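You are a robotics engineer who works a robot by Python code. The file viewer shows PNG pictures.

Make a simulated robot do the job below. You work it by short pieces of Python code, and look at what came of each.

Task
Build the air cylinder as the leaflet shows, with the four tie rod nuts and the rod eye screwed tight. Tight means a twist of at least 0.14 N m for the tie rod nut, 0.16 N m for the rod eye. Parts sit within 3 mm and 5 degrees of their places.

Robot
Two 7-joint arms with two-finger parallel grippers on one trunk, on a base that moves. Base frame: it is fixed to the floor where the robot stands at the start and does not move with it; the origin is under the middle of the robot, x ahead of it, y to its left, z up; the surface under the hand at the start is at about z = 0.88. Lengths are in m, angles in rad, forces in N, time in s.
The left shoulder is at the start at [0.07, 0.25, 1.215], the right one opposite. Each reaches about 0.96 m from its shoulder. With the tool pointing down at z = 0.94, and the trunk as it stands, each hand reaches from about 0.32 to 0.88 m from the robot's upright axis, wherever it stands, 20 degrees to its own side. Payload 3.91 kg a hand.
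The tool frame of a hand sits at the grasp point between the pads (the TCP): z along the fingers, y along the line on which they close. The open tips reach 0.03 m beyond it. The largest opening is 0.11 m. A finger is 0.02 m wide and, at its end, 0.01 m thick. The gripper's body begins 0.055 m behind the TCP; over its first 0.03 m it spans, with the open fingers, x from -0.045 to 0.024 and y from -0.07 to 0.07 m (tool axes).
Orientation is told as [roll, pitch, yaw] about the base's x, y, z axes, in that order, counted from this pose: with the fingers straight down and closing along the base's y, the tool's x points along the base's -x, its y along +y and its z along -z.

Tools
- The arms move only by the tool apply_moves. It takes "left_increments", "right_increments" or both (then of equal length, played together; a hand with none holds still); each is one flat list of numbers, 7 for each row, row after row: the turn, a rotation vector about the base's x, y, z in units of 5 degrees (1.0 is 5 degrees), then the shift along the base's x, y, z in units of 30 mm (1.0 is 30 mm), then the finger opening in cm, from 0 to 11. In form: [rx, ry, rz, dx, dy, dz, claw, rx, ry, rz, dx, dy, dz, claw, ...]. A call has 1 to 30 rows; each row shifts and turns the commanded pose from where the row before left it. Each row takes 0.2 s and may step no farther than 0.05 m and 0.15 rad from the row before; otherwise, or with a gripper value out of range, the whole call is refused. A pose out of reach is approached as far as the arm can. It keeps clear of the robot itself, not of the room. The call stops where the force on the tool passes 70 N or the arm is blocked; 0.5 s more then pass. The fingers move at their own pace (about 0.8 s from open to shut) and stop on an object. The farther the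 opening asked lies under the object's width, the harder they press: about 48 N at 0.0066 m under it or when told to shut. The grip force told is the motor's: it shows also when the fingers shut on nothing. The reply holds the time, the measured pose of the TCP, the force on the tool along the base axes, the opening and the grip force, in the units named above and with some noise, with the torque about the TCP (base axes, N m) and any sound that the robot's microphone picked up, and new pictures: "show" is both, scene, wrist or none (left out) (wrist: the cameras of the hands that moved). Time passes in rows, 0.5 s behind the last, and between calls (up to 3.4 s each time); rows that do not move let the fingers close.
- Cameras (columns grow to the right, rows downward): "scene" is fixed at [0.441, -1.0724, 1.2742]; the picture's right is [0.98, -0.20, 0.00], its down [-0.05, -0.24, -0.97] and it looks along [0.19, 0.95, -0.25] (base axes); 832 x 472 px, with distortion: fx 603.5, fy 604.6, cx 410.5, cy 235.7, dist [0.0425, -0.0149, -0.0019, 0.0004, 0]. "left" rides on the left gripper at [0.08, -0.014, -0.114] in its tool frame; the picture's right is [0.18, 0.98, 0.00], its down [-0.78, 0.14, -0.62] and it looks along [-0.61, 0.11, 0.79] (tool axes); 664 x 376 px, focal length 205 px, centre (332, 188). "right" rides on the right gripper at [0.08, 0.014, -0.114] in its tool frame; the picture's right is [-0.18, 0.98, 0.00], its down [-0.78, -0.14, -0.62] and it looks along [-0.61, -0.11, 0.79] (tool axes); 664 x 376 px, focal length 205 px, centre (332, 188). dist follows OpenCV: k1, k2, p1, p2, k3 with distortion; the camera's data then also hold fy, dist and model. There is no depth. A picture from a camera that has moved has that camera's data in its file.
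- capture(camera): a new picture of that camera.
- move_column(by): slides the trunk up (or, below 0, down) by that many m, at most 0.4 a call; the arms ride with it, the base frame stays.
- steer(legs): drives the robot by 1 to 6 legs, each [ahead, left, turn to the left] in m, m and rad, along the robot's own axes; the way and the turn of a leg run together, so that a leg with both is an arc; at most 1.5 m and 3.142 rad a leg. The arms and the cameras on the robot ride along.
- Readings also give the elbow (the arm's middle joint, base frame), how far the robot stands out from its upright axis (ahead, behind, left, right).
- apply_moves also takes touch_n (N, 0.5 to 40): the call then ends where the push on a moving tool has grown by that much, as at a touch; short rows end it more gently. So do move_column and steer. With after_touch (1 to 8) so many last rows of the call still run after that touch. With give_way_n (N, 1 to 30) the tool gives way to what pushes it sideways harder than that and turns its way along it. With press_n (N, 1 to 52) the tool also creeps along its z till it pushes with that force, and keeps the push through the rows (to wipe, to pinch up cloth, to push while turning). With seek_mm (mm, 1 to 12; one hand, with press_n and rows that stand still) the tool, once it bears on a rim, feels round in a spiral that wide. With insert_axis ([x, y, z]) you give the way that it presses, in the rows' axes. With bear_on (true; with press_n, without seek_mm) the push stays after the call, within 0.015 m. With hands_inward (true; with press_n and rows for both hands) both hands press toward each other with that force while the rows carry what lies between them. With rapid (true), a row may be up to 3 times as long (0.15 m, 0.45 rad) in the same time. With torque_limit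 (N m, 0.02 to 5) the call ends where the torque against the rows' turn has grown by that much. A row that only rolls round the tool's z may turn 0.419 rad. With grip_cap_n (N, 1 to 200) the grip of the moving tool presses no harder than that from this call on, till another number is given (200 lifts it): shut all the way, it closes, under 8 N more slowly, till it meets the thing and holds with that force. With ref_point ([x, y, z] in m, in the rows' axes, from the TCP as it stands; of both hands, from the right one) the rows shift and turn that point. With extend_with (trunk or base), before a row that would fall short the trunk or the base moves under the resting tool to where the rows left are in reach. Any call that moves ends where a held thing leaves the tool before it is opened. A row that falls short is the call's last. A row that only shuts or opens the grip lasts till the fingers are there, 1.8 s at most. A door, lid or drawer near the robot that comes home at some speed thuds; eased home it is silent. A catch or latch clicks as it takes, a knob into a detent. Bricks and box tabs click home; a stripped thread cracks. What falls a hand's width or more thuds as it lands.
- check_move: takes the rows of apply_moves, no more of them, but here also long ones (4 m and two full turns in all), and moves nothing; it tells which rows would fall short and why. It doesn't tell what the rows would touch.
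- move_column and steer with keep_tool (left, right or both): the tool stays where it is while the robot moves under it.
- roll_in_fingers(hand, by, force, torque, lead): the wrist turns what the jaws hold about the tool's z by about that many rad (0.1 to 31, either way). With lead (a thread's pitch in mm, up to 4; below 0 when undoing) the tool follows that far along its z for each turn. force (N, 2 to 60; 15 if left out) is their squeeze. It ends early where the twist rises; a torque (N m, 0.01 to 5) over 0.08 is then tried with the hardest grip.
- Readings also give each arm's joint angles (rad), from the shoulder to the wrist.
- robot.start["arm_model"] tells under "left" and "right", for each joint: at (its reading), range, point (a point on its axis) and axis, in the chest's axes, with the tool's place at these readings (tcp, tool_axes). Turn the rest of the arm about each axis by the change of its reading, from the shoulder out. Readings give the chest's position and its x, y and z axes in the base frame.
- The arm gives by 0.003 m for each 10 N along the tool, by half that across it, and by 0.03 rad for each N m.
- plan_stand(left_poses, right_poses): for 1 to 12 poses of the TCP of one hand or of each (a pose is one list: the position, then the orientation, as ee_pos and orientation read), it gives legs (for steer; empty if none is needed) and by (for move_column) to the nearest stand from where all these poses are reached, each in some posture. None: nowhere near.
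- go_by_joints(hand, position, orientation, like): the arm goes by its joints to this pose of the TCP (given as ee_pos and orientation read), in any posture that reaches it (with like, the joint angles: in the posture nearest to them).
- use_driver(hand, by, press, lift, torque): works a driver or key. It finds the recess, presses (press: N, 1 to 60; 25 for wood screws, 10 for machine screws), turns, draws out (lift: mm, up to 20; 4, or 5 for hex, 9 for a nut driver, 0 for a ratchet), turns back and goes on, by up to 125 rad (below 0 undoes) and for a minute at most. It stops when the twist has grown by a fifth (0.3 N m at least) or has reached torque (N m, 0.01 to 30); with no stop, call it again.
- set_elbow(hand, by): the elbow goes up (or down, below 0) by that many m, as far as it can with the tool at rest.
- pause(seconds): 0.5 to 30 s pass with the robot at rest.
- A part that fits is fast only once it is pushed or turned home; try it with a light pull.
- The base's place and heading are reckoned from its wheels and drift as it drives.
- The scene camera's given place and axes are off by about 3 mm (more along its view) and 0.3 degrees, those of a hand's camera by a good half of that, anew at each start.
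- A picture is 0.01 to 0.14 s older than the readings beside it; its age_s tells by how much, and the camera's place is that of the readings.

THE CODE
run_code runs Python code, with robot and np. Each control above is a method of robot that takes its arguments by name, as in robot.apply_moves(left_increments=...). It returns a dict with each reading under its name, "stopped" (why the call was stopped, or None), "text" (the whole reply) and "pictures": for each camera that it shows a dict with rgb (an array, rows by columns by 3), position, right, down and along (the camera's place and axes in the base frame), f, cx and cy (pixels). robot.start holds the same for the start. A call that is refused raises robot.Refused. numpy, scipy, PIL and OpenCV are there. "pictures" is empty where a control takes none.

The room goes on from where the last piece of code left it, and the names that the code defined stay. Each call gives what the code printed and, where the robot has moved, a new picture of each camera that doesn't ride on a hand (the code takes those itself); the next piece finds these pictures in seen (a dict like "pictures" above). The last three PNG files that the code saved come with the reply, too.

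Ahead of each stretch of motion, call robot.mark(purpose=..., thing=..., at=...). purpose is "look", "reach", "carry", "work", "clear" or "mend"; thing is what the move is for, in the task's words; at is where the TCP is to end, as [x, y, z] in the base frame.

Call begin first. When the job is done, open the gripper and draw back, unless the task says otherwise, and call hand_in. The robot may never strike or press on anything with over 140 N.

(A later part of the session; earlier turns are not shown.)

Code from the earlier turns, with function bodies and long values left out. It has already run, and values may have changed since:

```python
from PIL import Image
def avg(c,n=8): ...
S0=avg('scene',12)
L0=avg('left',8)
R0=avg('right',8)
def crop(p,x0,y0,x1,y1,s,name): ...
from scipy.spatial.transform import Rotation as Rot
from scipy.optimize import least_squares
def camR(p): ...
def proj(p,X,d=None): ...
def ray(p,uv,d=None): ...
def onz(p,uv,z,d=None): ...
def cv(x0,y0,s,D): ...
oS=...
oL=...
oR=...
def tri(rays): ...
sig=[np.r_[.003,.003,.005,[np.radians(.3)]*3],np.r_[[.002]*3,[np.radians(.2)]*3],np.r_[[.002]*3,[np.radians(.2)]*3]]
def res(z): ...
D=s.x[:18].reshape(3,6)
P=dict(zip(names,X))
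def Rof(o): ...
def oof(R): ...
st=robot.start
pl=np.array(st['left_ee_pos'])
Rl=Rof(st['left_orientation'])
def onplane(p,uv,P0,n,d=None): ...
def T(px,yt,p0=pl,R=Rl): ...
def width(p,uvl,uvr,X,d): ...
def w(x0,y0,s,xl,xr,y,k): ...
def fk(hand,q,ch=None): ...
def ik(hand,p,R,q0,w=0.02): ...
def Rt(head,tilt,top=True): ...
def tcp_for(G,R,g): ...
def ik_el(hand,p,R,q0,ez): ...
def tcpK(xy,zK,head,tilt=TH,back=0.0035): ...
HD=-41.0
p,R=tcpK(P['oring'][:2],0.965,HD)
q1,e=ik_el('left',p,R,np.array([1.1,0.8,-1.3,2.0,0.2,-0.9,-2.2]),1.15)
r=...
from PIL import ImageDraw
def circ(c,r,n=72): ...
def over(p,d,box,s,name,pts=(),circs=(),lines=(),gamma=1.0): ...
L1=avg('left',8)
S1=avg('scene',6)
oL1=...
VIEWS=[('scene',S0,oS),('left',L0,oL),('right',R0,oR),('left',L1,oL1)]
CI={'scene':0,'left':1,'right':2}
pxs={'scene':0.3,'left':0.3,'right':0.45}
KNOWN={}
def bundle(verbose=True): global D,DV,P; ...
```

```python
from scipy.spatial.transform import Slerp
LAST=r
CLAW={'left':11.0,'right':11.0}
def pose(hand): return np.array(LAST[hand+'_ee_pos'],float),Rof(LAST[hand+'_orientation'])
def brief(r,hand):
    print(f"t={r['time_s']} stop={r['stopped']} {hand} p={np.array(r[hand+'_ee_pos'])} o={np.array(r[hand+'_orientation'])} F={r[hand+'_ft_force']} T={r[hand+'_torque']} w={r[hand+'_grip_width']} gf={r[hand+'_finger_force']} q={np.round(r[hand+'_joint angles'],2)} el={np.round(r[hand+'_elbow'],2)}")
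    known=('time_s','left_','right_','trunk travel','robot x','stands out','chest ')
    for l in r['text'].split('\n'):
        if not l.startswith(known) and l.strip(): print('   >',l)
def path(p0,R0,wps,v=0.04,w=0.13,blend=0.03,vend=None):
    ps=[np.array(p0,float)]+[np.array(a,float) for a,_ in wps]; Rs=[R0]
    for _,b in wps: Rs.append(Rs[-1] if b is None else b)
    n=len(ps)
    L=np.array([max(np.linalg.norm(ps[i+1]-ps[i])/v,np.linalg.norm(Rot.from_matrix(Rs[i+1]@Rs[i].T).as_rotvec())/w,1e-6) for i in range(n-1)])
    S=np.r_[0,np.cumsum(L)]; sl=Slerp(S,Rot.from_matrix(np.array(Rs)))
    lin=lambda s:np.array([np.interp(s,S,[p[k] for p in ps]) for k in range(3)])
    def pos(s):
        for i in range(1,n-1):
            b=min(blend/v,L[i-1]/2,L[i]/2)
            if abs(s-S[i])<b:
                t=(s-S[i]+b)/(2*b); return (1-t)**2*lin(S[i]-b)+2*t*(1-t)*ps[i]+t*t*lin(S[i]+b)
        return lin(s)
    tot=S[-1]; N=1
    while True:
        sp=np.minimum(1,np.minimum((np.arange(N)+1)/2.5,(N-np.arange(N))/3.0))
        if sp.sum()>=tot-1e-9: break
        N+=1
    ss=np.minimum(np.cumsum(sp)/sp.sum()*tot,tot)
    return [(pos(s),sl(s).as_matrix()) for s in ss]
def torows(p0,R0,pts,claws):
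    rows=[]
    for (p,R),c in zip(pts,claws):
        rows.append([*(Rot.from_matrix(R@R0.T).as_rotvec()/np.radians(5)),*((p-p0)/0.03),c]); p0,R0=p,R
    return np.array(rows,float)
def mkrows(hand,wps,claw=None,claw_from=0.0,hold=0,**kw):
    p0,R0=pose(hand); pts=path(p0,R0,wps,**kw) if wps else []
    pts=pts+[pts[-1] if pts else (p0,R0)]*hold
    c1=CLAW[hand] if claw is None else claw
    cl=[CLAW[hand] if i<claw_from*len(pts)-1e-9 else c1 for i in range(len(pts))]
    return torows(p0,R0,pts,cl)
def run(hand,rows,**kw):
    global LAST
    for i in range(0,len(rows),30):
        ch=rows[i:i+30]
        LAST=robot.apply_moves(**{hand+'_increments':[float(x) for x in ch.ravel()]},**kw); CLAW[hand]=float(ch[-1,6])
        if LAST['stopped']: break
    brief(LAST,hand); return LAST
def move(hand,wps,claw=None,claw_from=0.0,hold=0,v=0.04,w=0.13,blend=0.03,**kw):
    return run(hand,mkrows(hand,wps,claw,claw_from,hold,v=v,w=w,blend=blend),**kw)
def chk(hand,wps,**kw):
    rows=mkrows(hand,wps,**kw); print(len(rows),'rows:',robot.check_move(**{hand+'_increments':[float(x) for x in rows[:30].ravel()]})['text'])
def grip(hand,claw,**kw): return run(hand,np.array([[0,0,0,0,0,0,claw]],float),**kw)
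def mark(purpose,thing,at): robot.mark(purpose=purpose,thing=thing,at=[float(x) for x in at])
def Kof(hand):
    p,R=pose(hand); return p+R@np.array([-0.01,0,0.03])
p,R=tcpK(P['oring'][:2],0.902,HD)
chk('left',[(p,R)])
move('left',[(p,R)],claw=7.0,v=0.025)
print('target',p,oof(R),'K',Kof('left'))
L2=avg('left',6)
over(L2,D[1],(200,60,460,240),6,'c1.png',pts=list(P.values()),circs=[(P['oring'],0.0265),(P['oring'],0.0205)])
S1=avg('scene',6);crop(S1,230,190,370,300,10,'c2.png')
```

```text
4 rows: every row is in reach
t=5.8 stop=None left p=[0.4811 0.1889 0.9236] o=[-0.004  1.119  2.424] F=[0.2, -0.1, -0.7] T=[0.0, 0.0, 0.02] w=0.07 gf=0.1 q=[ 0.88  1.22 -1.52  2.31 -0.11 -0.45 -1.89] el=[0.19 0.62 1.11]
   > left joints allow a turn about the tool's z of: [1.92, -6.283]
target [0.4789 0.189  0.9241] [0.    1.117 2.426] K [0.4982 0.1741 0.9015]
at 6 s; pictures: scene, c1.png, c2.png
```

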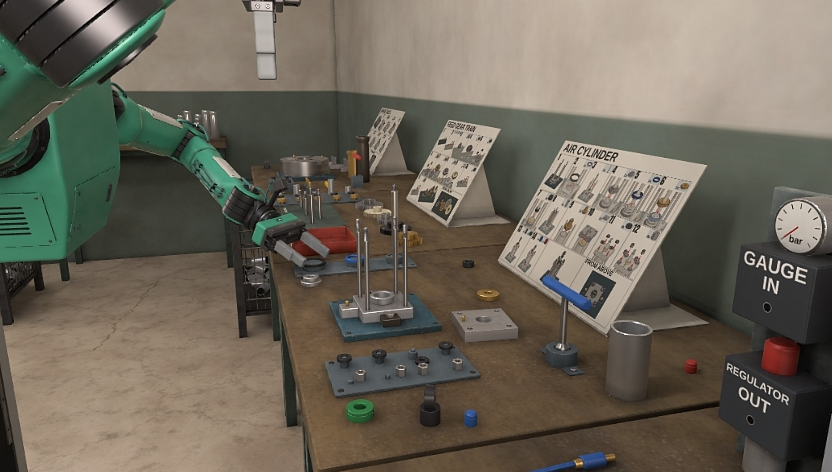

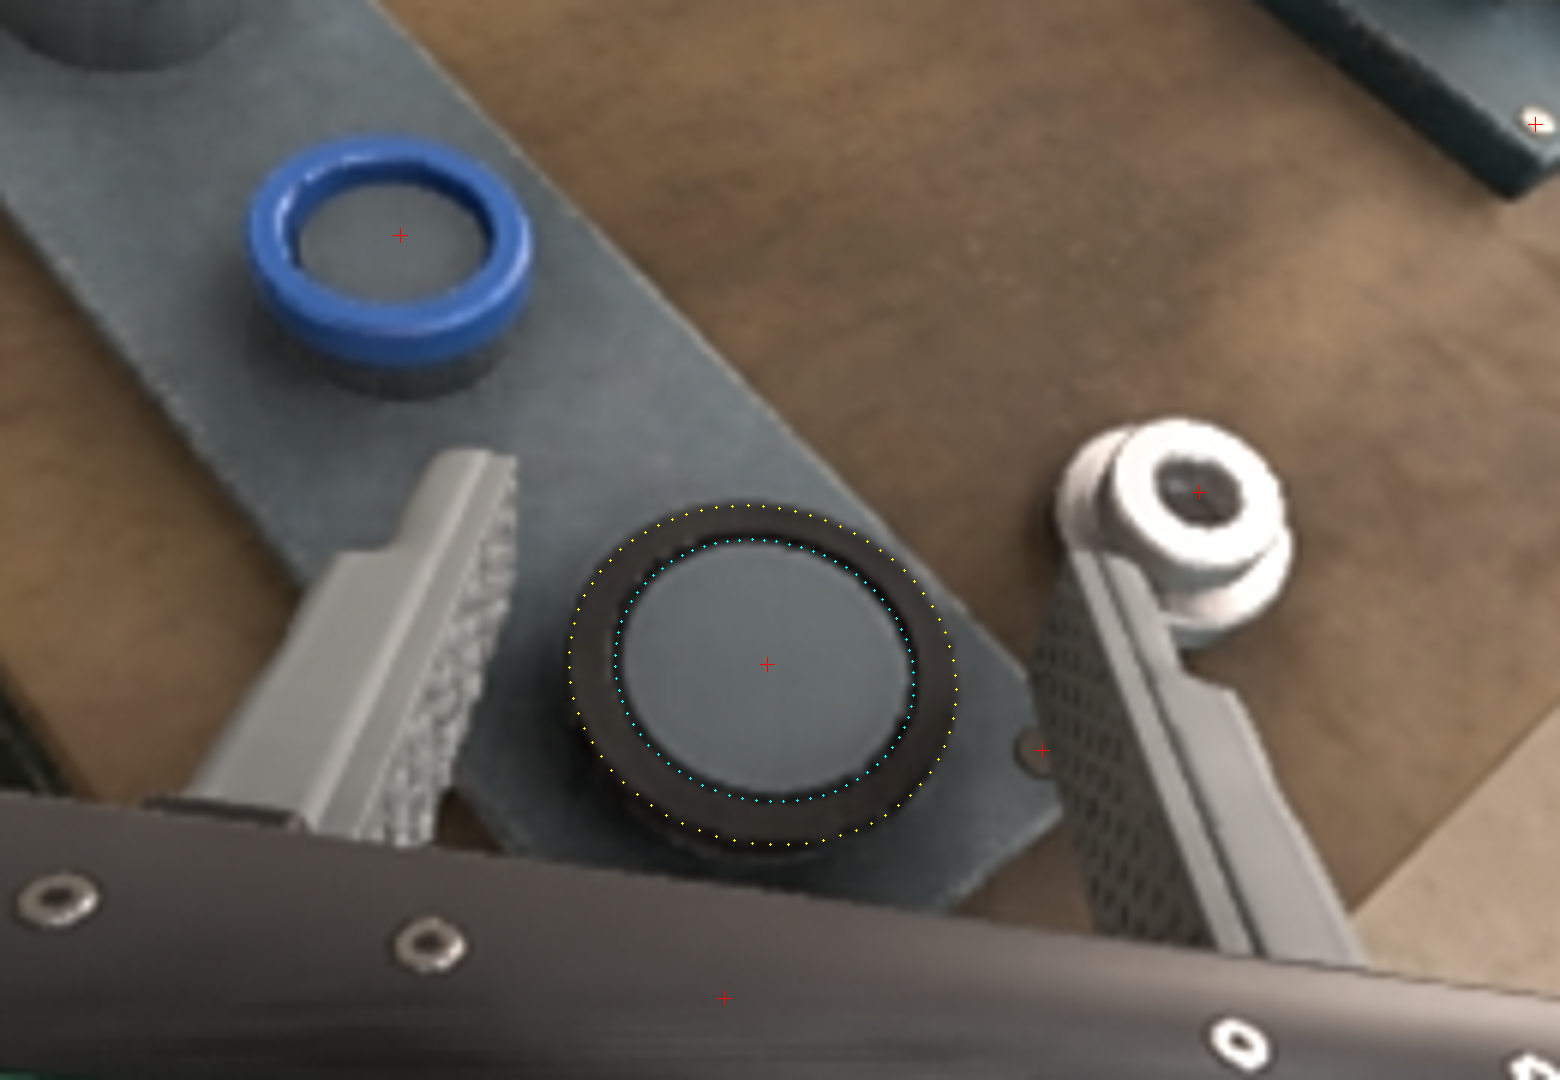

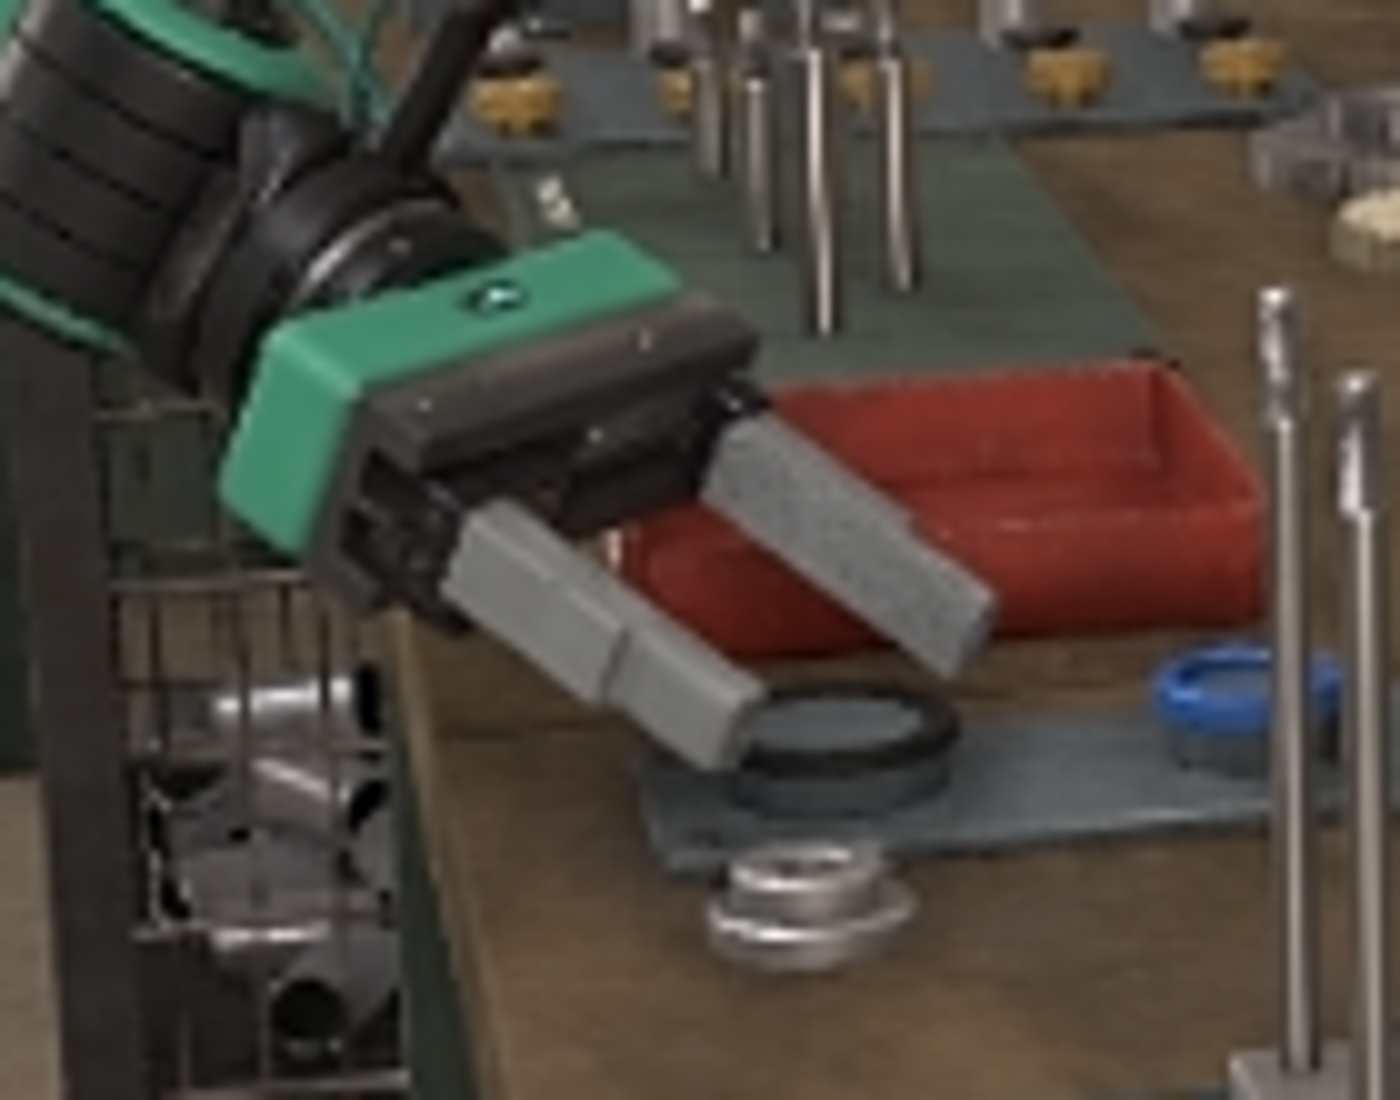

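```python
from scipy.ndimage import map_coordinates, gaussian_filter
def edges(p,d,c,r_,a0=0,a1=360,n=48,wpx=2.0,sign=0,ch=None,minq=4):
    img=p['rgbf']; out=[]
    for a in np.radians(np.linspace(a0,a1,n,endpoint=(a1-a0)%360!=0)):
        f=lambda a,rr=r_:proj(p,[c[0]+rr*np.cos(a),c[1]+rr*np.sin(a),c[2]],d)[0]
        u=f(a);t=f(a+.01)-f(a-.01);t/=np.linalg.norm(t);nn=np.array([t[1],-t[0]])
        if nn@(f(a,r_*1.05)-u)<0: nn=-nn
        ss=np.arange(-wpx-1,wpx+1.01,0.1)
        prof=np.zeros((len(ss),3))
        for k in (-0.7,0,0.7):
            q=u+np.outer(ss,nn)+k*t-0.5
            prof+=np.stack([map_coordinates(img[...,j],[q[:,1],q[:,0]],order=1,mode='nearest') for j in range(3)],1)/3
        from scipy.ndimage import gaussian_filter1d
        g=gaussian_filter1d(prof,5,axis=0,order=1)*10
        if ch is not None: m=g@np.array(ch,float)
        elif sign: m=g.mean(1)*sign
        else: m=np.linalg.norm(g,axis=1)/1.73
        m=m[10:-10];i=np.argmax(m)
        if 0<i<len(m)-1 and m[i]>minq: out.append(u+nn*ss[10+i])
    return np.array(out)
def cres(p,d,E,c,r_):
    a=[]
    for e in E:
        X=onz(p,e,c[2],d); a.append(np.linalg.norm(X[:2]-c[:2])-r_)
    return np.array(a)
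def fitc(p,d,c,r_,fix_r=False,it=2,**kw):
    c=np.array(c,float)
    for _ in range(it):
        E=edges(p,d,c,r_,**kw); W=np.array([onz(p,e,c[2],d)[:2] for e in E])
        f=lambda z:np.linalg.norm(W-z[:2],axis=1)-(r_ if fix_r else z[2])
        s=least_squares(f,[c[0],c[1],r_],loss='soft_l1',f_scale=0.00015)
        c[:2]=s.x[:2]; r_=r_ if fix_r else s.x[2]
    print('fit',c,'dia',round(2000*r_,2),'n',len(E),'med res mm',round(1000*np.median(abs(s.fun)),3)); return c,r_
c,_=fitc(L2,D[1],P['oring'],0.0197,sign=-1)
cb,_=fitc(L1,D[1],P['oring'],0.0197,sign=-1,a0=-130,a1=60)
c0,_=fitc(L0,D[1],P['oring'],0.0197,sign=-1)
fitc(L2,D[1],P['oring'],0.0265,sign=1,a0=-130,a1=50)
oL2=cv(200,60,6,dict(pist=(1200,492),pFL=(1537,121),blue=(392,227)))
oL2['oring']=proj(L2,c,D[1])[0]; oL1['oring']=proj(L1,cb,D[1])[0]; oL['oring']=proj(L0,c0,D[1])[0]
def fingers(hand,wd=None):
    p,R=pose(hand); wd=LAST[hand+'_grip_width'] if wd is None else wd; out=[]
    for s_ in (-1,1):
        y=s_*wd/2
        out.append([p+R@np.array(v) for v in [(0.01,y,-0.04),(0.01,y,0.03),(-0.01,y,0.03),(-0.01,y,-0.04)]])
        out.append([p+R@np.array(v) for v in [(0.01,y,0.03),(0.01,y+s_*.01,0.03),(-0.01,y+s_*.01,0.03),(-0.01,y,0.03)]])
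    return out
over(L2,D[1],(200,0,560,240),4.5,'c1.png',pts=list(P.values()),lines=fingers('left'))
over(S1,D[0],(260,225,345,290),16,'c2.png',lines=fingers('left'),circs=[(P['oring'],0.0265),(P['oring']-[0,0,.004],0.0265),(P['oring']-[0,0,.014],0.0235)],gamma=0.7)
```

```text
fit [0.4936 0.1762 0.9008] dia 39.07 n 48 med res mm 0.02
fit [0.4932 0.1758 0.9008] dia 38.98 n 48 med res mm 0.118
fit [0.4935 0.1755 0.9008] dia 39.01 n 48 med res mm 0.147
fit [0.4937 0.1765 0.9008] dia 54.06 n 48 med res mm 0.081
at 6 s; pictures: c1.png, c2.png
```

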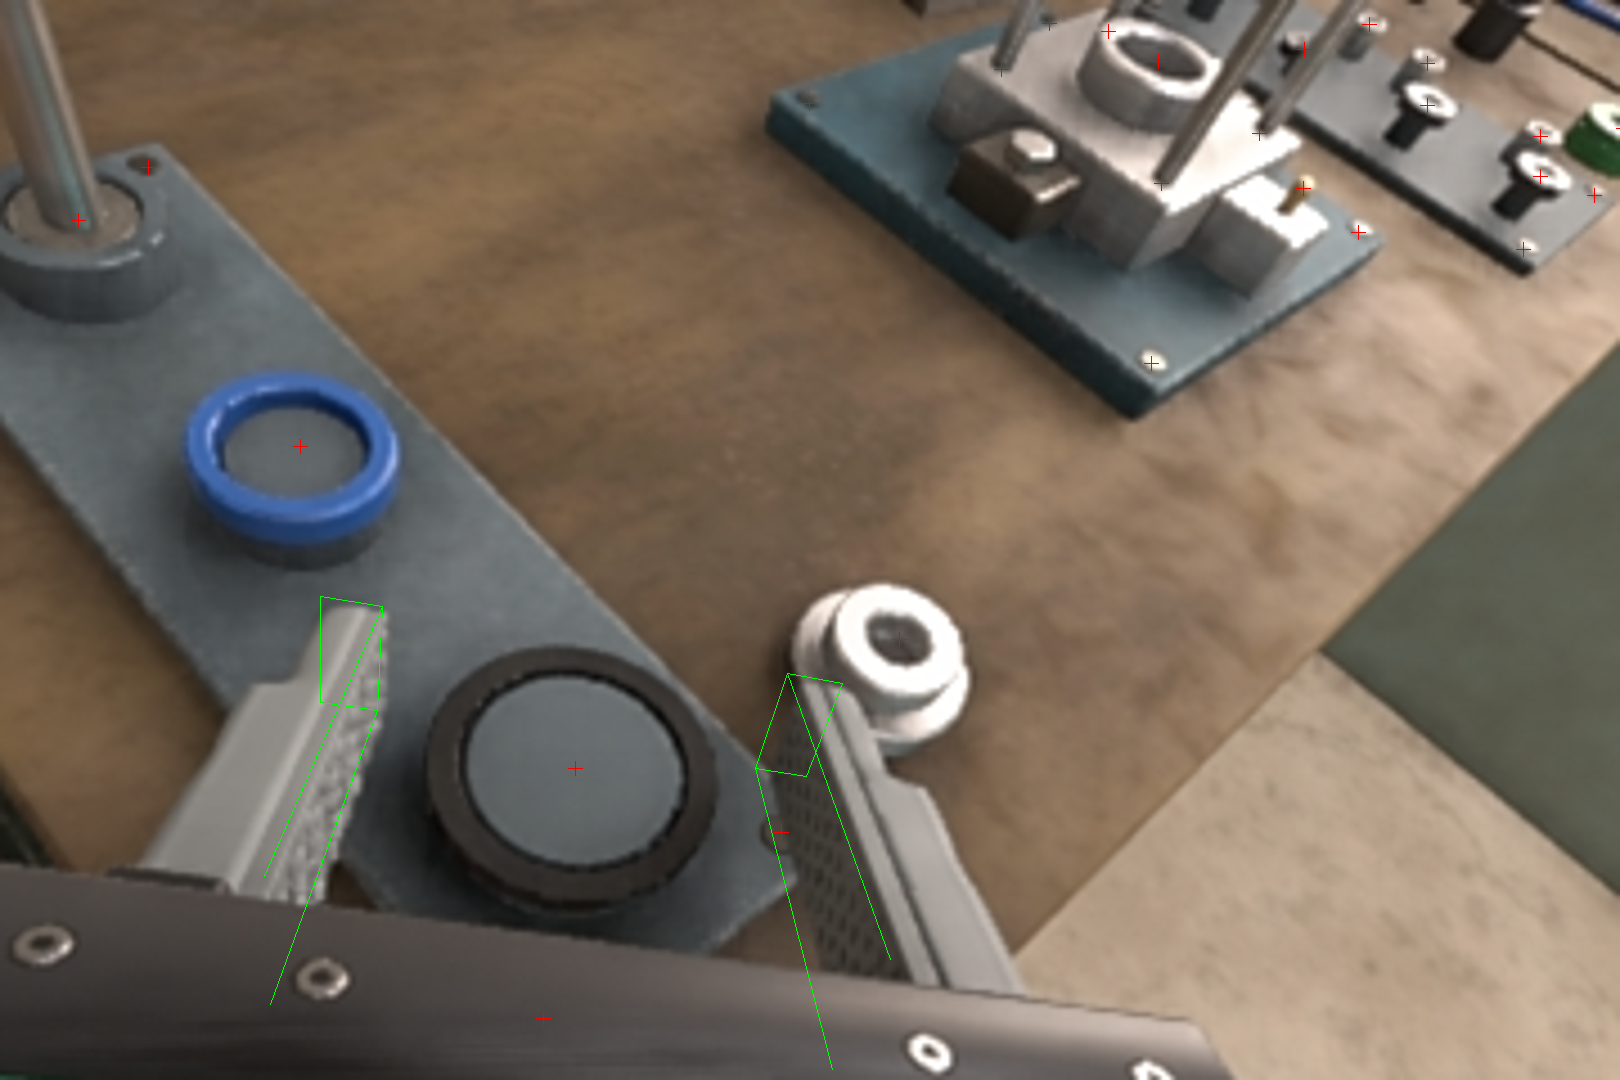

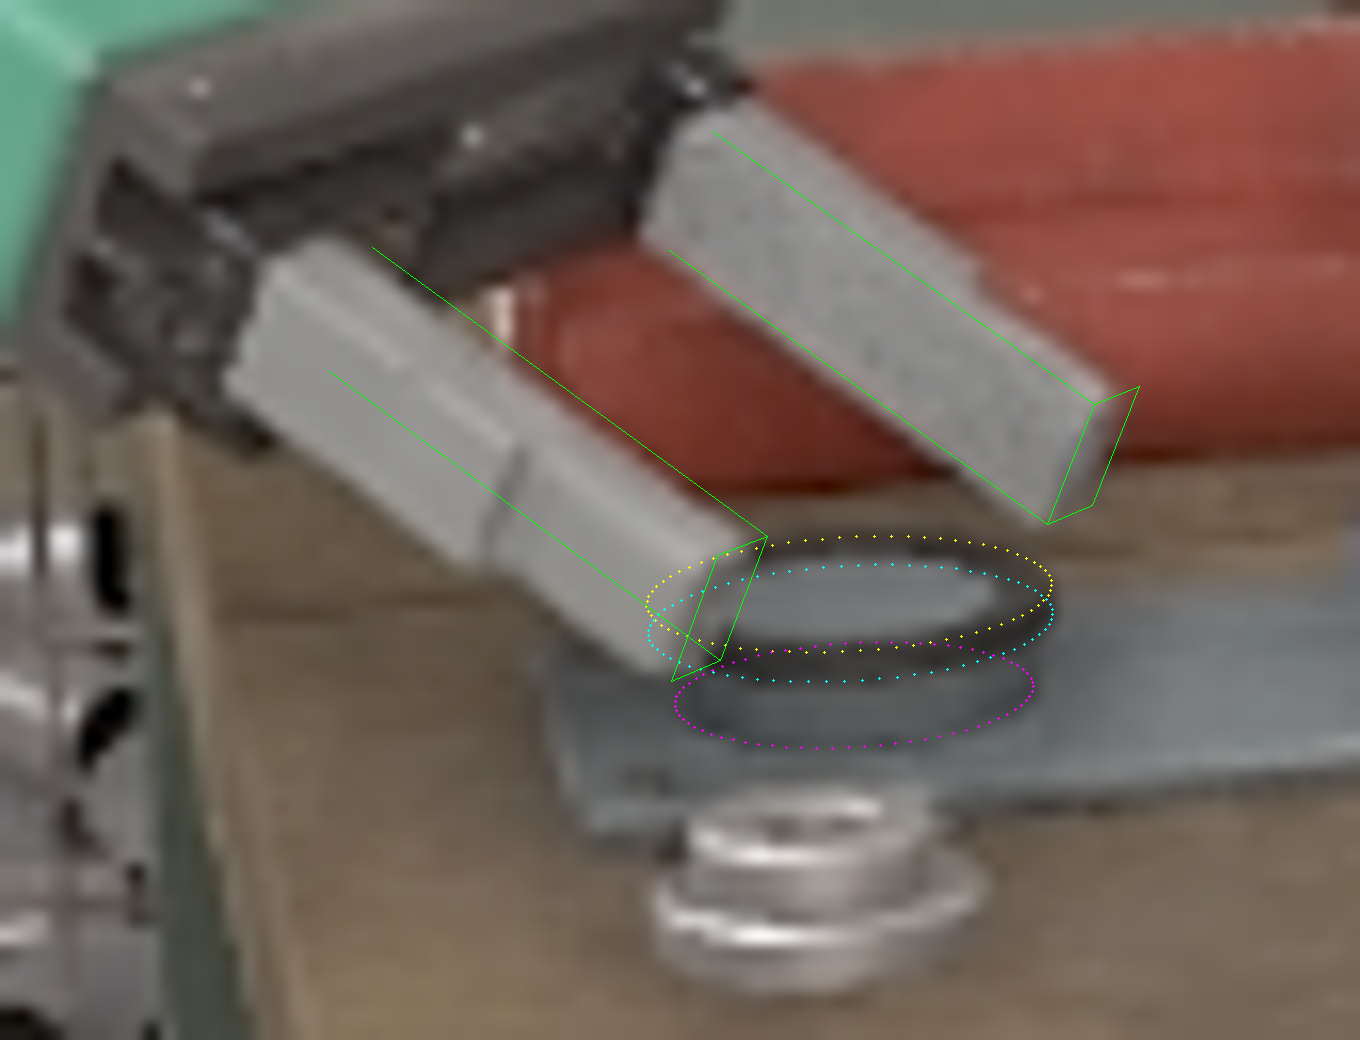

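```python
for rr in (st,r,LAST):
    ch=dict(p=np.array(rr['chest position']),R=np.array(rr['chest axes']).T)
    print(rr['right_ee_pos'],rr['right_orientation'],rr['chest position'],rr['chest axes'][0],fk('right',rr['right_joint angles'],ch)[0],'| L',rr['left_ee_pos'],fk('left',rr['left_joint angles'],ch)[0])
p,R=pose('left');print(R.T@(L2['position']-p), (camR(L2)@R))
print(Rl.T@(L0['position']-pl), camR(L0)@Rl)
p,R=np.array(r['left_ee_pos']),Rof(r['left_orientation']);print(R.T@(L1['position']-p), (camR(L1)@R))
print(robot.capture(camera='right')['pictures']['right']['position'], robot.capture(camera='right')['text'])
```

```text
[0.4323, -0.2552, 1.3037] [0.001, 0.002, 0.0] [0.0045, -0.0012, 1.2152] [1.0, 0.0, -0.0039] [ 0.4264 -0.2549  1.3062] | L [0.5931, 0.1191, 1.2592] [0.5885 0.1203 1.2628]
[0.4314, -0.2539, 1.3038] [0.001, 0.002, 0.0] [0.0041, 0.0003, 1.2139] [1.0, 0.0, -0.0029] [ 0.4273 -0.2529  1.3065] | L [0.4758, 0.1869, 0.9886] [0.4725 0.1864 0.99  ]
[0.4315, -0.2539, 1.3037] [0.001, 0.002, 0.0] [0.0042, 0.0004, 1.2138] [1.0, 0.0, -0.0029] [ 0.4273 -0.2527  1.3069] | L [0.4811, 0.1889, 0.9236] [0.4767 0.1886 0.9253]
[ 0.0782 -0.0134 -0.1136] [[ 0.1778  0.9841 -0.0014]
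 [-0.7774  0.1396 -0.6133]
 [-0.6033  0.1101  0.7899]]
[ 0.0789 -0.0157 -0.1133] [[ 0.1801  0.9836  0.0021]
 [-0.776   0.1434 -0.6142]
 [-0.6044  0.109   0.7892]]
[ 0.0786 -0.0134 -0.1107] [[ 0.1765  0.9843 -0.001 ]
 [-0.776   0.1385 -0.6154]
 [-0.6056  0.1094  0.7882]]
[ 0.3531 -0.2385  1.4164] taken
at 6 s; pictures: none, as the robot has not moved
```

```python
print(L1['position'],L2['position'],robot.capture(camera='left')['pictures']['left']['position'])
for i in range(3):
    LAST=robot.pause(seconds=0.5)
    p,R=pose('left'); c=robot.capture(camera='left')['pictures']['left']
    p2,R2=pose('right'); c2=robot.capture(camera='right')['pictures']['right']
    print(LAST['time_s'],p,LAST['left_orientation'],c['position'],R.T@(c['position']-p),Rot.from_matrix(camR(c)@camR(L2).T).as_rotvec()*1000,'|',p2,c2['position'],R2.T@(c2['position']-p2))
```

```text
[0.4357 0.2394 1.108 ] [0.4383 0.2435 1.0436] [0.4383 0.2435 1.0436]
6.3 [0.4809 0.1889 0.9238] [-0.004, 1.119, 2.424] [0.4381 0.2435 1.0439] [ 0.0783 -0.0134 -0.1137] [0.199  0.0911 0.3674] | [ 0.4314 -0.254   1.3038] [ 0.3531 -0.2386  1.4164] [ 0.0785  0.0155 -0.1124]
6.8 [0.4809 0.1889 0.9239] [-0.004, 1.119, 2.424] [0.4381 0.2435 1.0439] [ 0.0782 -0.0134 -0.1136] [0.1847 0.2233 0.3698] | [ 0.4314 -0.2539  1.3038] [ 0.3531 -0.2386  1.4164] [ 0.0785  0.0154 -0.1124]
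7.3 [0.4809 0.1889 0.9239] [-0.004, 1.119, 2.424] [0.4381 0.2435 1.0439] [ 0.0782 -0.0134 -0.1136] [0.2237 0.2366 0.485 ] | [ 0.4314 -0.2539  1.3038] [ 0.3531 -0.2386  1.4164] [ 0.0785  0.0154 -0.1124]
at 7 s; pictures: scene
```

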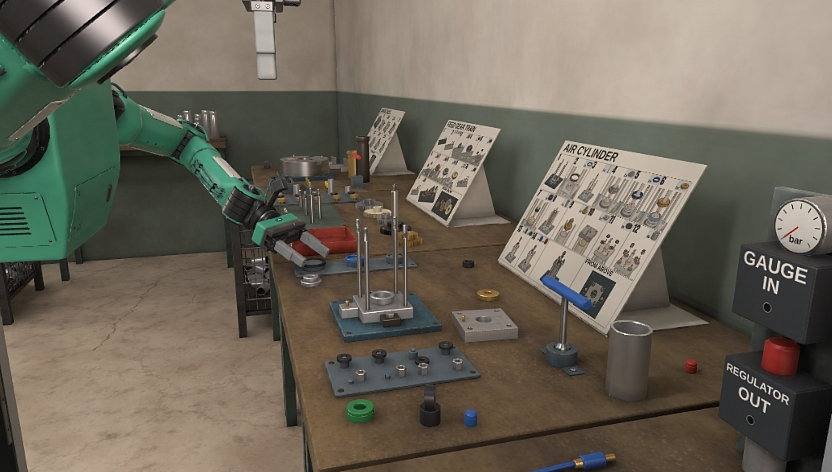

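```python
over(L2,D[1],(360,0,580,110),7,'c1.png')
over(L2,D[1],(140,10,320,140),8,'c2.png',gamma=0.8)
```

```text
at 7 s; pictures: c1.png, c2.png
```

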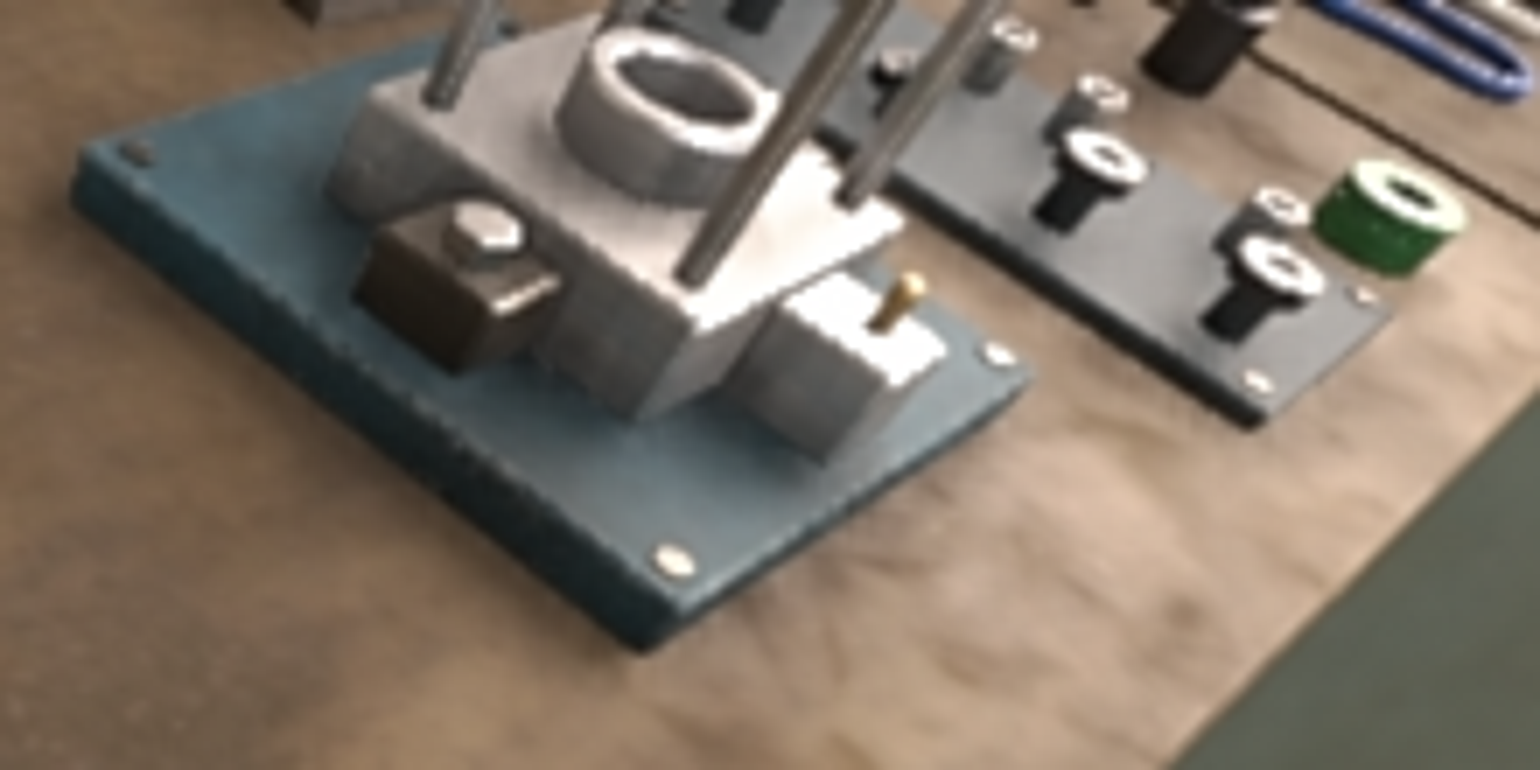

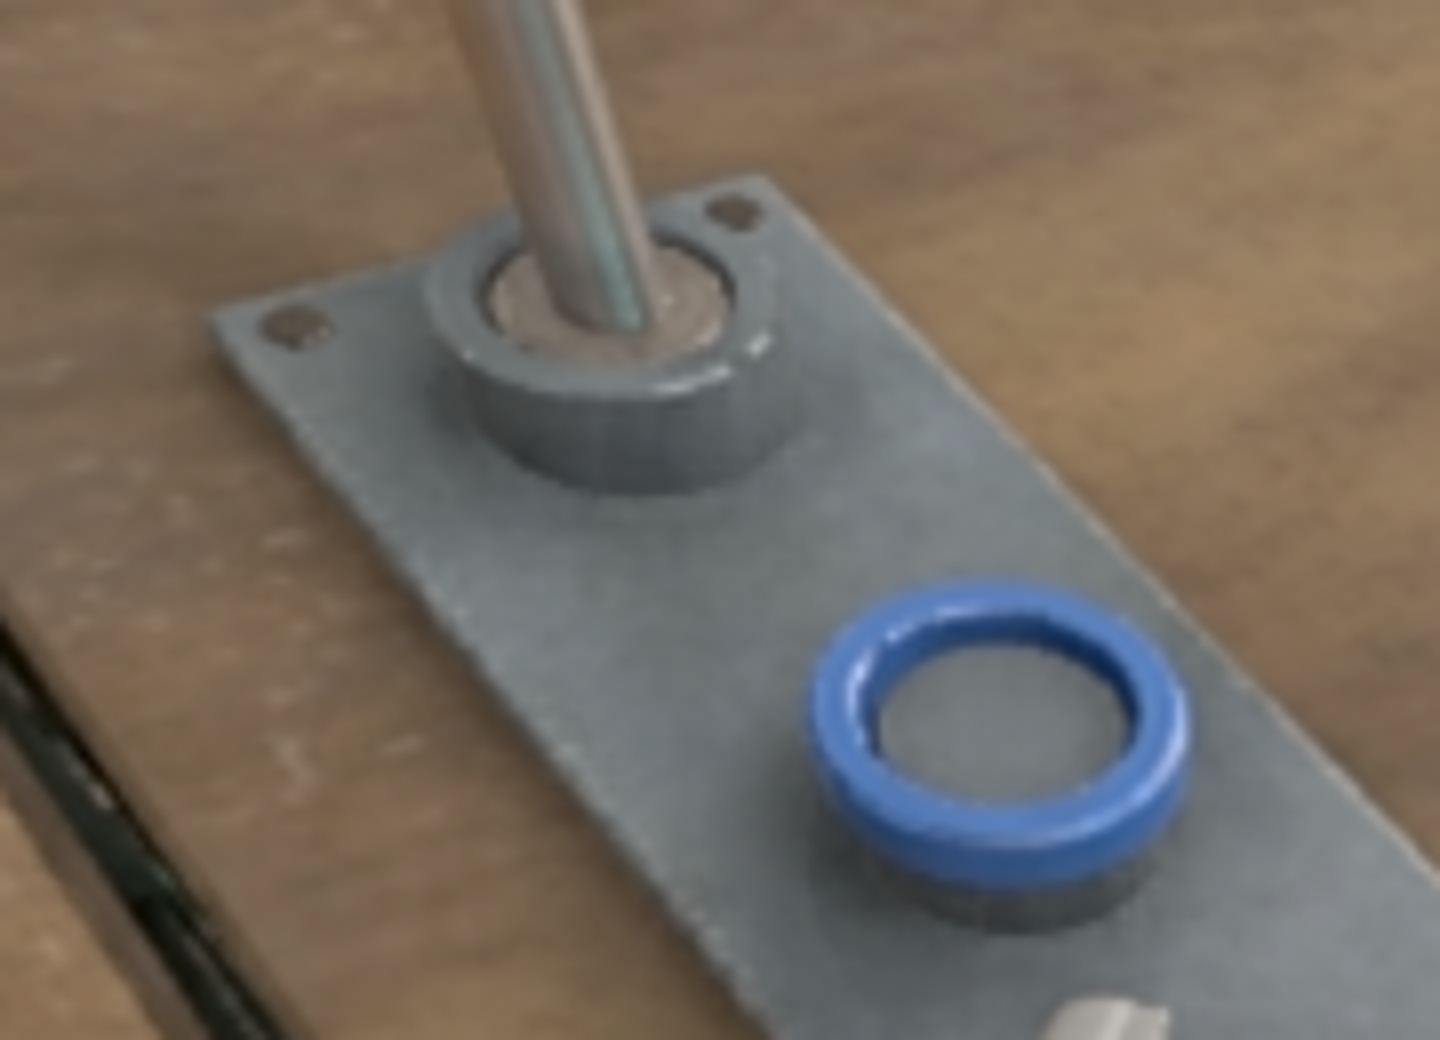

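```python
oL2.update(cv(360,0,7,dict(pFR=(137,152),pFL=(673,560),pNL=(996,353),spig=(687,88),port1=(911,283),w2=(1106,156),w1=(1281,265),n1=(1283,205),n2=(1103,92),n3=(1014,35),green=(1409,195),t1=(1258,381),t2=(1362,295))))
oL2.update(cv(140,10,8,dict(s1=(296,326),s2=(734,212),rodb=(610,302),blue=(1000,714))))
oL2.update(cv(200,60,6,dict(s3=(1043,749))))
VIEWS.append(('left',L2,oL2))
for o in (oL,oL1,oS):
    for k in ('Ab','Bb','Cb','Db'): 
        if o is oL1: o.pop(k,None)
import inspect
DVS=np.r_[[.0015]*3,[.003]*3]
def bundle(verbose=True):
    global D,P,DV
    names=sorted({k for _,_,o in VIEWS for k in o if k not in KNOWN and sum(k in oo for _,_,oo in VIEWS)>=2})
    X0=np.array([tri([ray(p,o[k],D[CI[c]]) for c,p,o in VIEWS if k in o]) for k in names])
    nv=len(VIEWS)
    def res(z):
        d=z[:18].reshape(3,6);dv=z[18:18+6*nv].reshape(nv,6);X=z[18+6*nv:].reshape(-1,3);r=[]
        Pd=dict(zip(names,X));Pd.update(KNOWN)
        for i,(c,p,o) in enumerate(VIEWS):
            ks=[k for k in o if k in Pd]
            r.append(((proj(p,np.array([Pd[k] for k in ks]),d[CI[c]]+dv[i])-np.array([o[k] for k in ks]))/pxs[c]).ravel())
            r.append(dv[i]/(DVS if c!='scene' else 1e-5))
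        for i in range(3): r.append(d[i]/sig[i])
        for grp in LEVEL:
            zz=np.array([Pd[k][2] for k in grp if k in Pd]); r.append((zz-zz.mean())/0.0001)
        return np.concatenate(r)
    s=least_squares(res,np.r_[D.ravel(),np.zeros(6*nv),X0.ravel()],loss='soft_l1',x_scale=1e-3)
    D=s.x[:18].reshape(3,6);DV=s.x[18:18+6*nv].reshape(nv,6);X=s.x[18+6*nv:].reshape(-1,3)
    P.update(dict(zip(names,X)));print((D*1000).round(1),'\n',(DV*1000).round(1),s.cost)
    if verbose:
        for k in names: print(k,P[k],' '.join(str(np.round(proj(p,P[k],D[CI[c]]+DV[i])[0]-o[k],1)) for i,(c,p,o) in enumerate(VIEWS) if k in o))
LEVEL=[('s1','s2','s3','s4','t1','t2','t3'),('pFL','pFR','pNL','pNR'),('fA','fB','fC','fD','fc'),('At','Bt','Ct','Dt'),('Ab','Bb','Cb','Db'),('n1','n2','n3','n4'),('w1','w2','w4')]
bundle(False)
DVS=np.r_[[.0002]*3,[.0004]*3]
bundle()
```

```text
[[ 3.1  1.2  3.8 -0.8 -3.6 -4.1]
 [ 1.3  1.1 -0.7  0.9 -1.  -0.8]
 [ 0.6  2.   0.2 -0.2  2.2 -2.5]] 
 [[ 0.   0.   0.  -0.  -0.  -0. ]
 [ 0.2 -0.1 -1.3  2.8  0.1  0.3]
 [ 0.3  0.9  0.1 -0.1  1.5 -1.7]
 [ 0.   0.4 -0.3 -1.1 -0.8  0.3]
 [ 0.5  0.3  1.2 -0.4 -0.1 -1.2]] 46.635776861791605
[[ 2.3  0.6  9.2 -1.1 -3.2 -4.9]
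 [ 1.9  1.1 -1.2  1.5 -1.2 -0.7]
 [ 2.2  2.3  1.1 -0.5  2.7 -4.3]] 
 [[ 0.   0.   0.  -0.  -0.  -0. ]
 [-0.  -0.  -0.   0.1  0.   0. ]
 [ 0.   0.   0.  -0.   0.  -0. ]
 [-0.1  0.  -0.4 -0.5 -0.1  0.4]
 [ 0.2  0.   0.7  0.3  0.1 -0.4]] 56.910337817512826
Ab [ 0.5645 -0.1489  0.9125] [ 0.  -0.1] [-0. -0.]
At [ 0.5643 -0.1512  1.049 ] [0.2 0.3] [ 0.  -0.1] [ 0.1 -0. ]
Bb [ 0.6279 -0.1451  0.9125] [ 0.2 -0.1] [ 0.  -0.2]
Bt [ 0.6273 -0.146   1.049 ] [0.  0.2] [-0.  0.] [ 0.1 -0.2]
Cb [ 0.5601 -0.0868  0.9125] [-0.  -0.1] [-0.  0.]
Ct [ 0.5596 -0.0872  1.049 ] [ 0.1 -0.1] [-0.1 -0.1] [0.5 1. ]
Db [ 0.6234 -0.0824  0.9125] [-0.1  0.3] [0.  0.1]
Dt [ 0.6229 -0.082   1.049 ] [ 0.2 -1. ] [ 0.  -0.2]
bcap [ 0.6422 -0.4584  0.8961] [-0.3  0.1] [0.1 0.4] [-0.1  0.9] [ 0.2 -0.1]
blue [0.5823 0.1819 0.9038] [-0.   0.1] [-0.1  0.4] [0.4 0. ] [-0.4  0.5] [ 0.5 -0.1]
bump [0.8236 0.1381 0.8925] [-0.2  0.1] [-0.1  0.7]
fA [ 0.7133 -0.2276  0.8993] [0. 0.] [-0.1  0. ] [ 0.3 -0.2]
fB [ 0.7768 -0.2298  0.8993] [ 0.2 -0.3] [ 0.1 -0.2] [-0.  -0.4] [ 0.1 -0.1]
fC [ 0.7149 -0.1641  0.8993] [0.  0.1] [0.  0.1] [-0.2 -0.5] [-0.   0.2]
fD [ 0.779  -0.166   0.8993] [ 0.1 -0.1] [ 0.1 -0.2] [-0.1 -0.3] [-0.  -0.1]
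fc [ 0.7462 -0.1967  0.8993] [ 0.1 -0.1] [-0. -0.] [ 0.1 -0. ] [0.1 0.1]
gold [ 0.8019 -0.0566  0.8909] [ 0.1 -0.2] [0.  0.3] [0.1 0.2]
green [ 0.5182 -0.4124  0.8939] [-0.1  0.1] [0.3 0.1] [-0.   0.1] [ 0.1 -0.2]
n1 [ 0.5289 -0.3353  0.8988] [-0.  -0.1] [-0.1 -0.1] [ 0.2 -0.1] [-0.1  0. ]
n2 [ 0.5835 -0.3334  0.8988] [ 0.1 -0.1] [-0.  -0.1] [0.1 0.1] [-0.1  0. ] [0.1 0. ]
n3 [ 0.6137 -0.3343  0.8988] [-0.2  0.3] [ 0.1 -0. ] [-0.1 -0.3] [ 0.  -0.1] [-0.1 -0.4]
n4 [ 0.6637 -0.3309  0.8989] [0.1 0.2] [ 0.  -0.1] [ 0.6 -0. ]
oring [0.4932 0.1758 0.9017] [-0.2  0.1] [ 0.  -0.1] [-0.1  0.4] [-0.2  0.1] [ 0.1 -0.1]
pFL [ 0.5188 -0.0514  0.8936] [-0. -0.] [0.1 0.3] [-0.4 -0.3] [0.1 0. ] [-0.   0.1]
pFR [ 0.6595 -0.0409  0.8935] [-0.1 -0.2] [-0.1 -0. ] [-0.2 -0.2] [0.1 0. ]
pNL [ 0.5285 -0.1918  0.8936] [ 0.1 -0. ] [-0.3 -0.1] [-0.1 -0.1] [0.  0.3]
pNR [ 0.6695 -0.1817  0.8935] [ 0.3 -0. ] [ 0.5 -0.1] [-0.2 -0.5] [ 0.3 -0.1]
pist [0.4843 0.0942 0.8968] [-0.2  0.2] [-0.   0.1] [0.4 0.5] [0.1 0.2] [-0.  -0.1]
port1 [ 0.5342 -0.1203  0.9192] [ 0.1 -0.1] [-0.1  0. ] [0.1 0.1] [-0.1 -0.1] [0.1 0.3]
port2 [ 0.7122 -0.1954  0.9068] [-0.2  0.1] [-0.1  0.1] [0.  0.2] [-0.1 -0. ]
rcap [ 0.9777 -0.3924  0.8951] [-0.1  0.1] [-0.   0.2]
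rodb [0.6704 0.1889 0.9006] [0.1 0.1] [ 0. -0.] [0. 0.]
rodt [0.6717 0.1887 1.0578] [-0.  0.] [ 0.  -0.1] [-0.   0.5]
s1 [0.7005 0.2214 0.8876] [-0.2 -0.1] [-0.1  0.1] [ 0. -0.]
s2 [0.705  0.1599 0.8876] [ 0.2 -0.1] [-0.1 -0.1] [-0.1 -0.5] [-0.2  0.2] [ 0.1 -0.1]
s3 [0.4651 0.1426 0.8876] [0.1 0.3] [ 0.1 -0.4] [ 0.1 -0.1] [-0.1  0. ]
s4 [0.4607 0.2046 0.8876] [-0.1 -0.1] [ 0.2 -0. ] [-0.5  0.2]
spig [ 0.5929 -0.1154  0.9248] [-0.6 -0.1] [-0.4  0.2] [-0.  0.] [-0.2  0. ]
t1 [ 0.4947 -0.2767  0.8876] [-0.1  0. ] [-0.4 -0.1] [ 0.  -0.1] [-0.3  0.1]
t2 [ 0.5004 -0.3581  0.8876] [ 0.1 -0.2] [-0.5 -0.2] [-0.2 -0.1] [0.3 0.2]
t3 [ 0.6807 -0.3457  0.8876] [ 0.1 -0.3] [-0. -0.] [-0.4 -0.2]
tube [ 0.8603 -0.4276  0.9698] [-0.1  0.1] [-0.   0.3]
w1 [ 0.5118 -0.2917  0.9014] [0. 0.] [-0.1  0.2] [-0.1 -0. ] [0.  0.3]
w2 [ 0.5613 -0.2878  0.9014] [0. 0.] [-0.  -0.2] [0.1 0.2] [ 0.1 -0.3] [-0.2  0.2]
w3 [ 0.62   -0.3021  0.8913] [-0.1  0.1] [-0.1  0.1] [0.3 0. ]
w4 [ 0.66   -0.281   0.9014] [-0.1 -0.1] [0.  0.1] [-0.1  0.1] [ 0.2 -0.3]
at 7 s; pictures: none, as the robot has not moved
```

```python
DVS=np.r_[[.0006]*3,[.0012]*3]; bundle(False)
def orth(M):
    U,_,Vt=np.linalg.svd(np.array(M,float)); return U@Vt
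MNT={'left':(np.array([0.0796,-0.0144,-0.1137]),orth([[0.178,0.984,0],[-0.7765,0.1405,-0.6143],[-0.6044,0.1095,0.789]])),
     'right':(np.array([0.0796,0.0144,-0.1137]),orth([[-0.178,0.984,0],[-0.7765,-0.1405,-0.6143],[-0.6044,-0.1095,0.789]]))}
def pose_of(c,hand):
    off,M=MNT[hand]; R=camR(c).T@M; return np.array(c['position'])-R@off,R
def pose(hand): return pose_of(robot.capture(camera=hand)['pictures'][hand],hand)
c,_=fitc(L2,D[1],P['oring'],0.027,sign=1,a0=-130,a1=50,fix_r=True)
print(P['oring'],pose('left')[0],oof(pose('left')[1]),Kof('left'))
p,R=tcpK(c[:2],P['oring'][2]-0.008,HD)
move('left',[(p,R)],v=0.01)
print('target',p,'now',pose('left')[0],oof(pose('left')[1]),'K',Kof('left'))
L3=avg('left',4)
fitc(L3,D[1],P['oring'],0.0195,sign=-1)
over(L3,D[1],(240,80,420,220),8,'c1.png',lines=fingers('left'),circs=[(c,0.027)])
```

```text
[[ 3.2  1.1  6.2 -1.  -3.1 -4.6]
 [ 1.7  1.2 -1.   1.4 -1.2 -0.5]
 [ 1.3  2.6  0.7 -0.3  2.7 -3.7]] 
 [[ 0.   0.   0.  -0.  -0.  -0. ]
 [ 0.  -0.  -0.4  0.8  0.1  0.1]
 [ 0.1  0.1  0.1 -0.   0.3 -0.3]
 [-0.2  0.1 -0.3 -0.8 -0.4  0.5]
 [ 0.3 -0.   1.1  0.2  0.2 -0.8]] 49.89324216185267
fit [0.4937 0.1762 0.901 ] dia 54.0 n 48 med res mm 0.004
[0.4934 0.1757 0.901 ] [0.4799 0.1884 0.9227] [-0.0034  1.1202  2.4239] [0.497  0.1736 0.9006]
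t=8.4 stop=None left p=[0.4793 0.1879 0.9147] o=[0.006 1.112 2.431] F=[0.2, 0.0, 0.2] T=[0.01, 0.01, 0.01] w=0.07 gf=0.0 q=[ 0.87  1.21 -1.52  2.3  -0.12 -0.45 -1.89] el=[0.19 0.62 1.11]
   > left joints allow a turn about the tool's z of: [1.92, -6.283]
target [0.4793 0.1887 0.9151] now [0.479  0.1874 0.9138] [0.0071 1.1132 2.4304] K [0.4959 0.1726 0.8916]
fit [0.4931 0.1759 0.901 ] dia 38.73 n 48 med res mm 0.073
at 8 s; pictures: scene, c1.png
```

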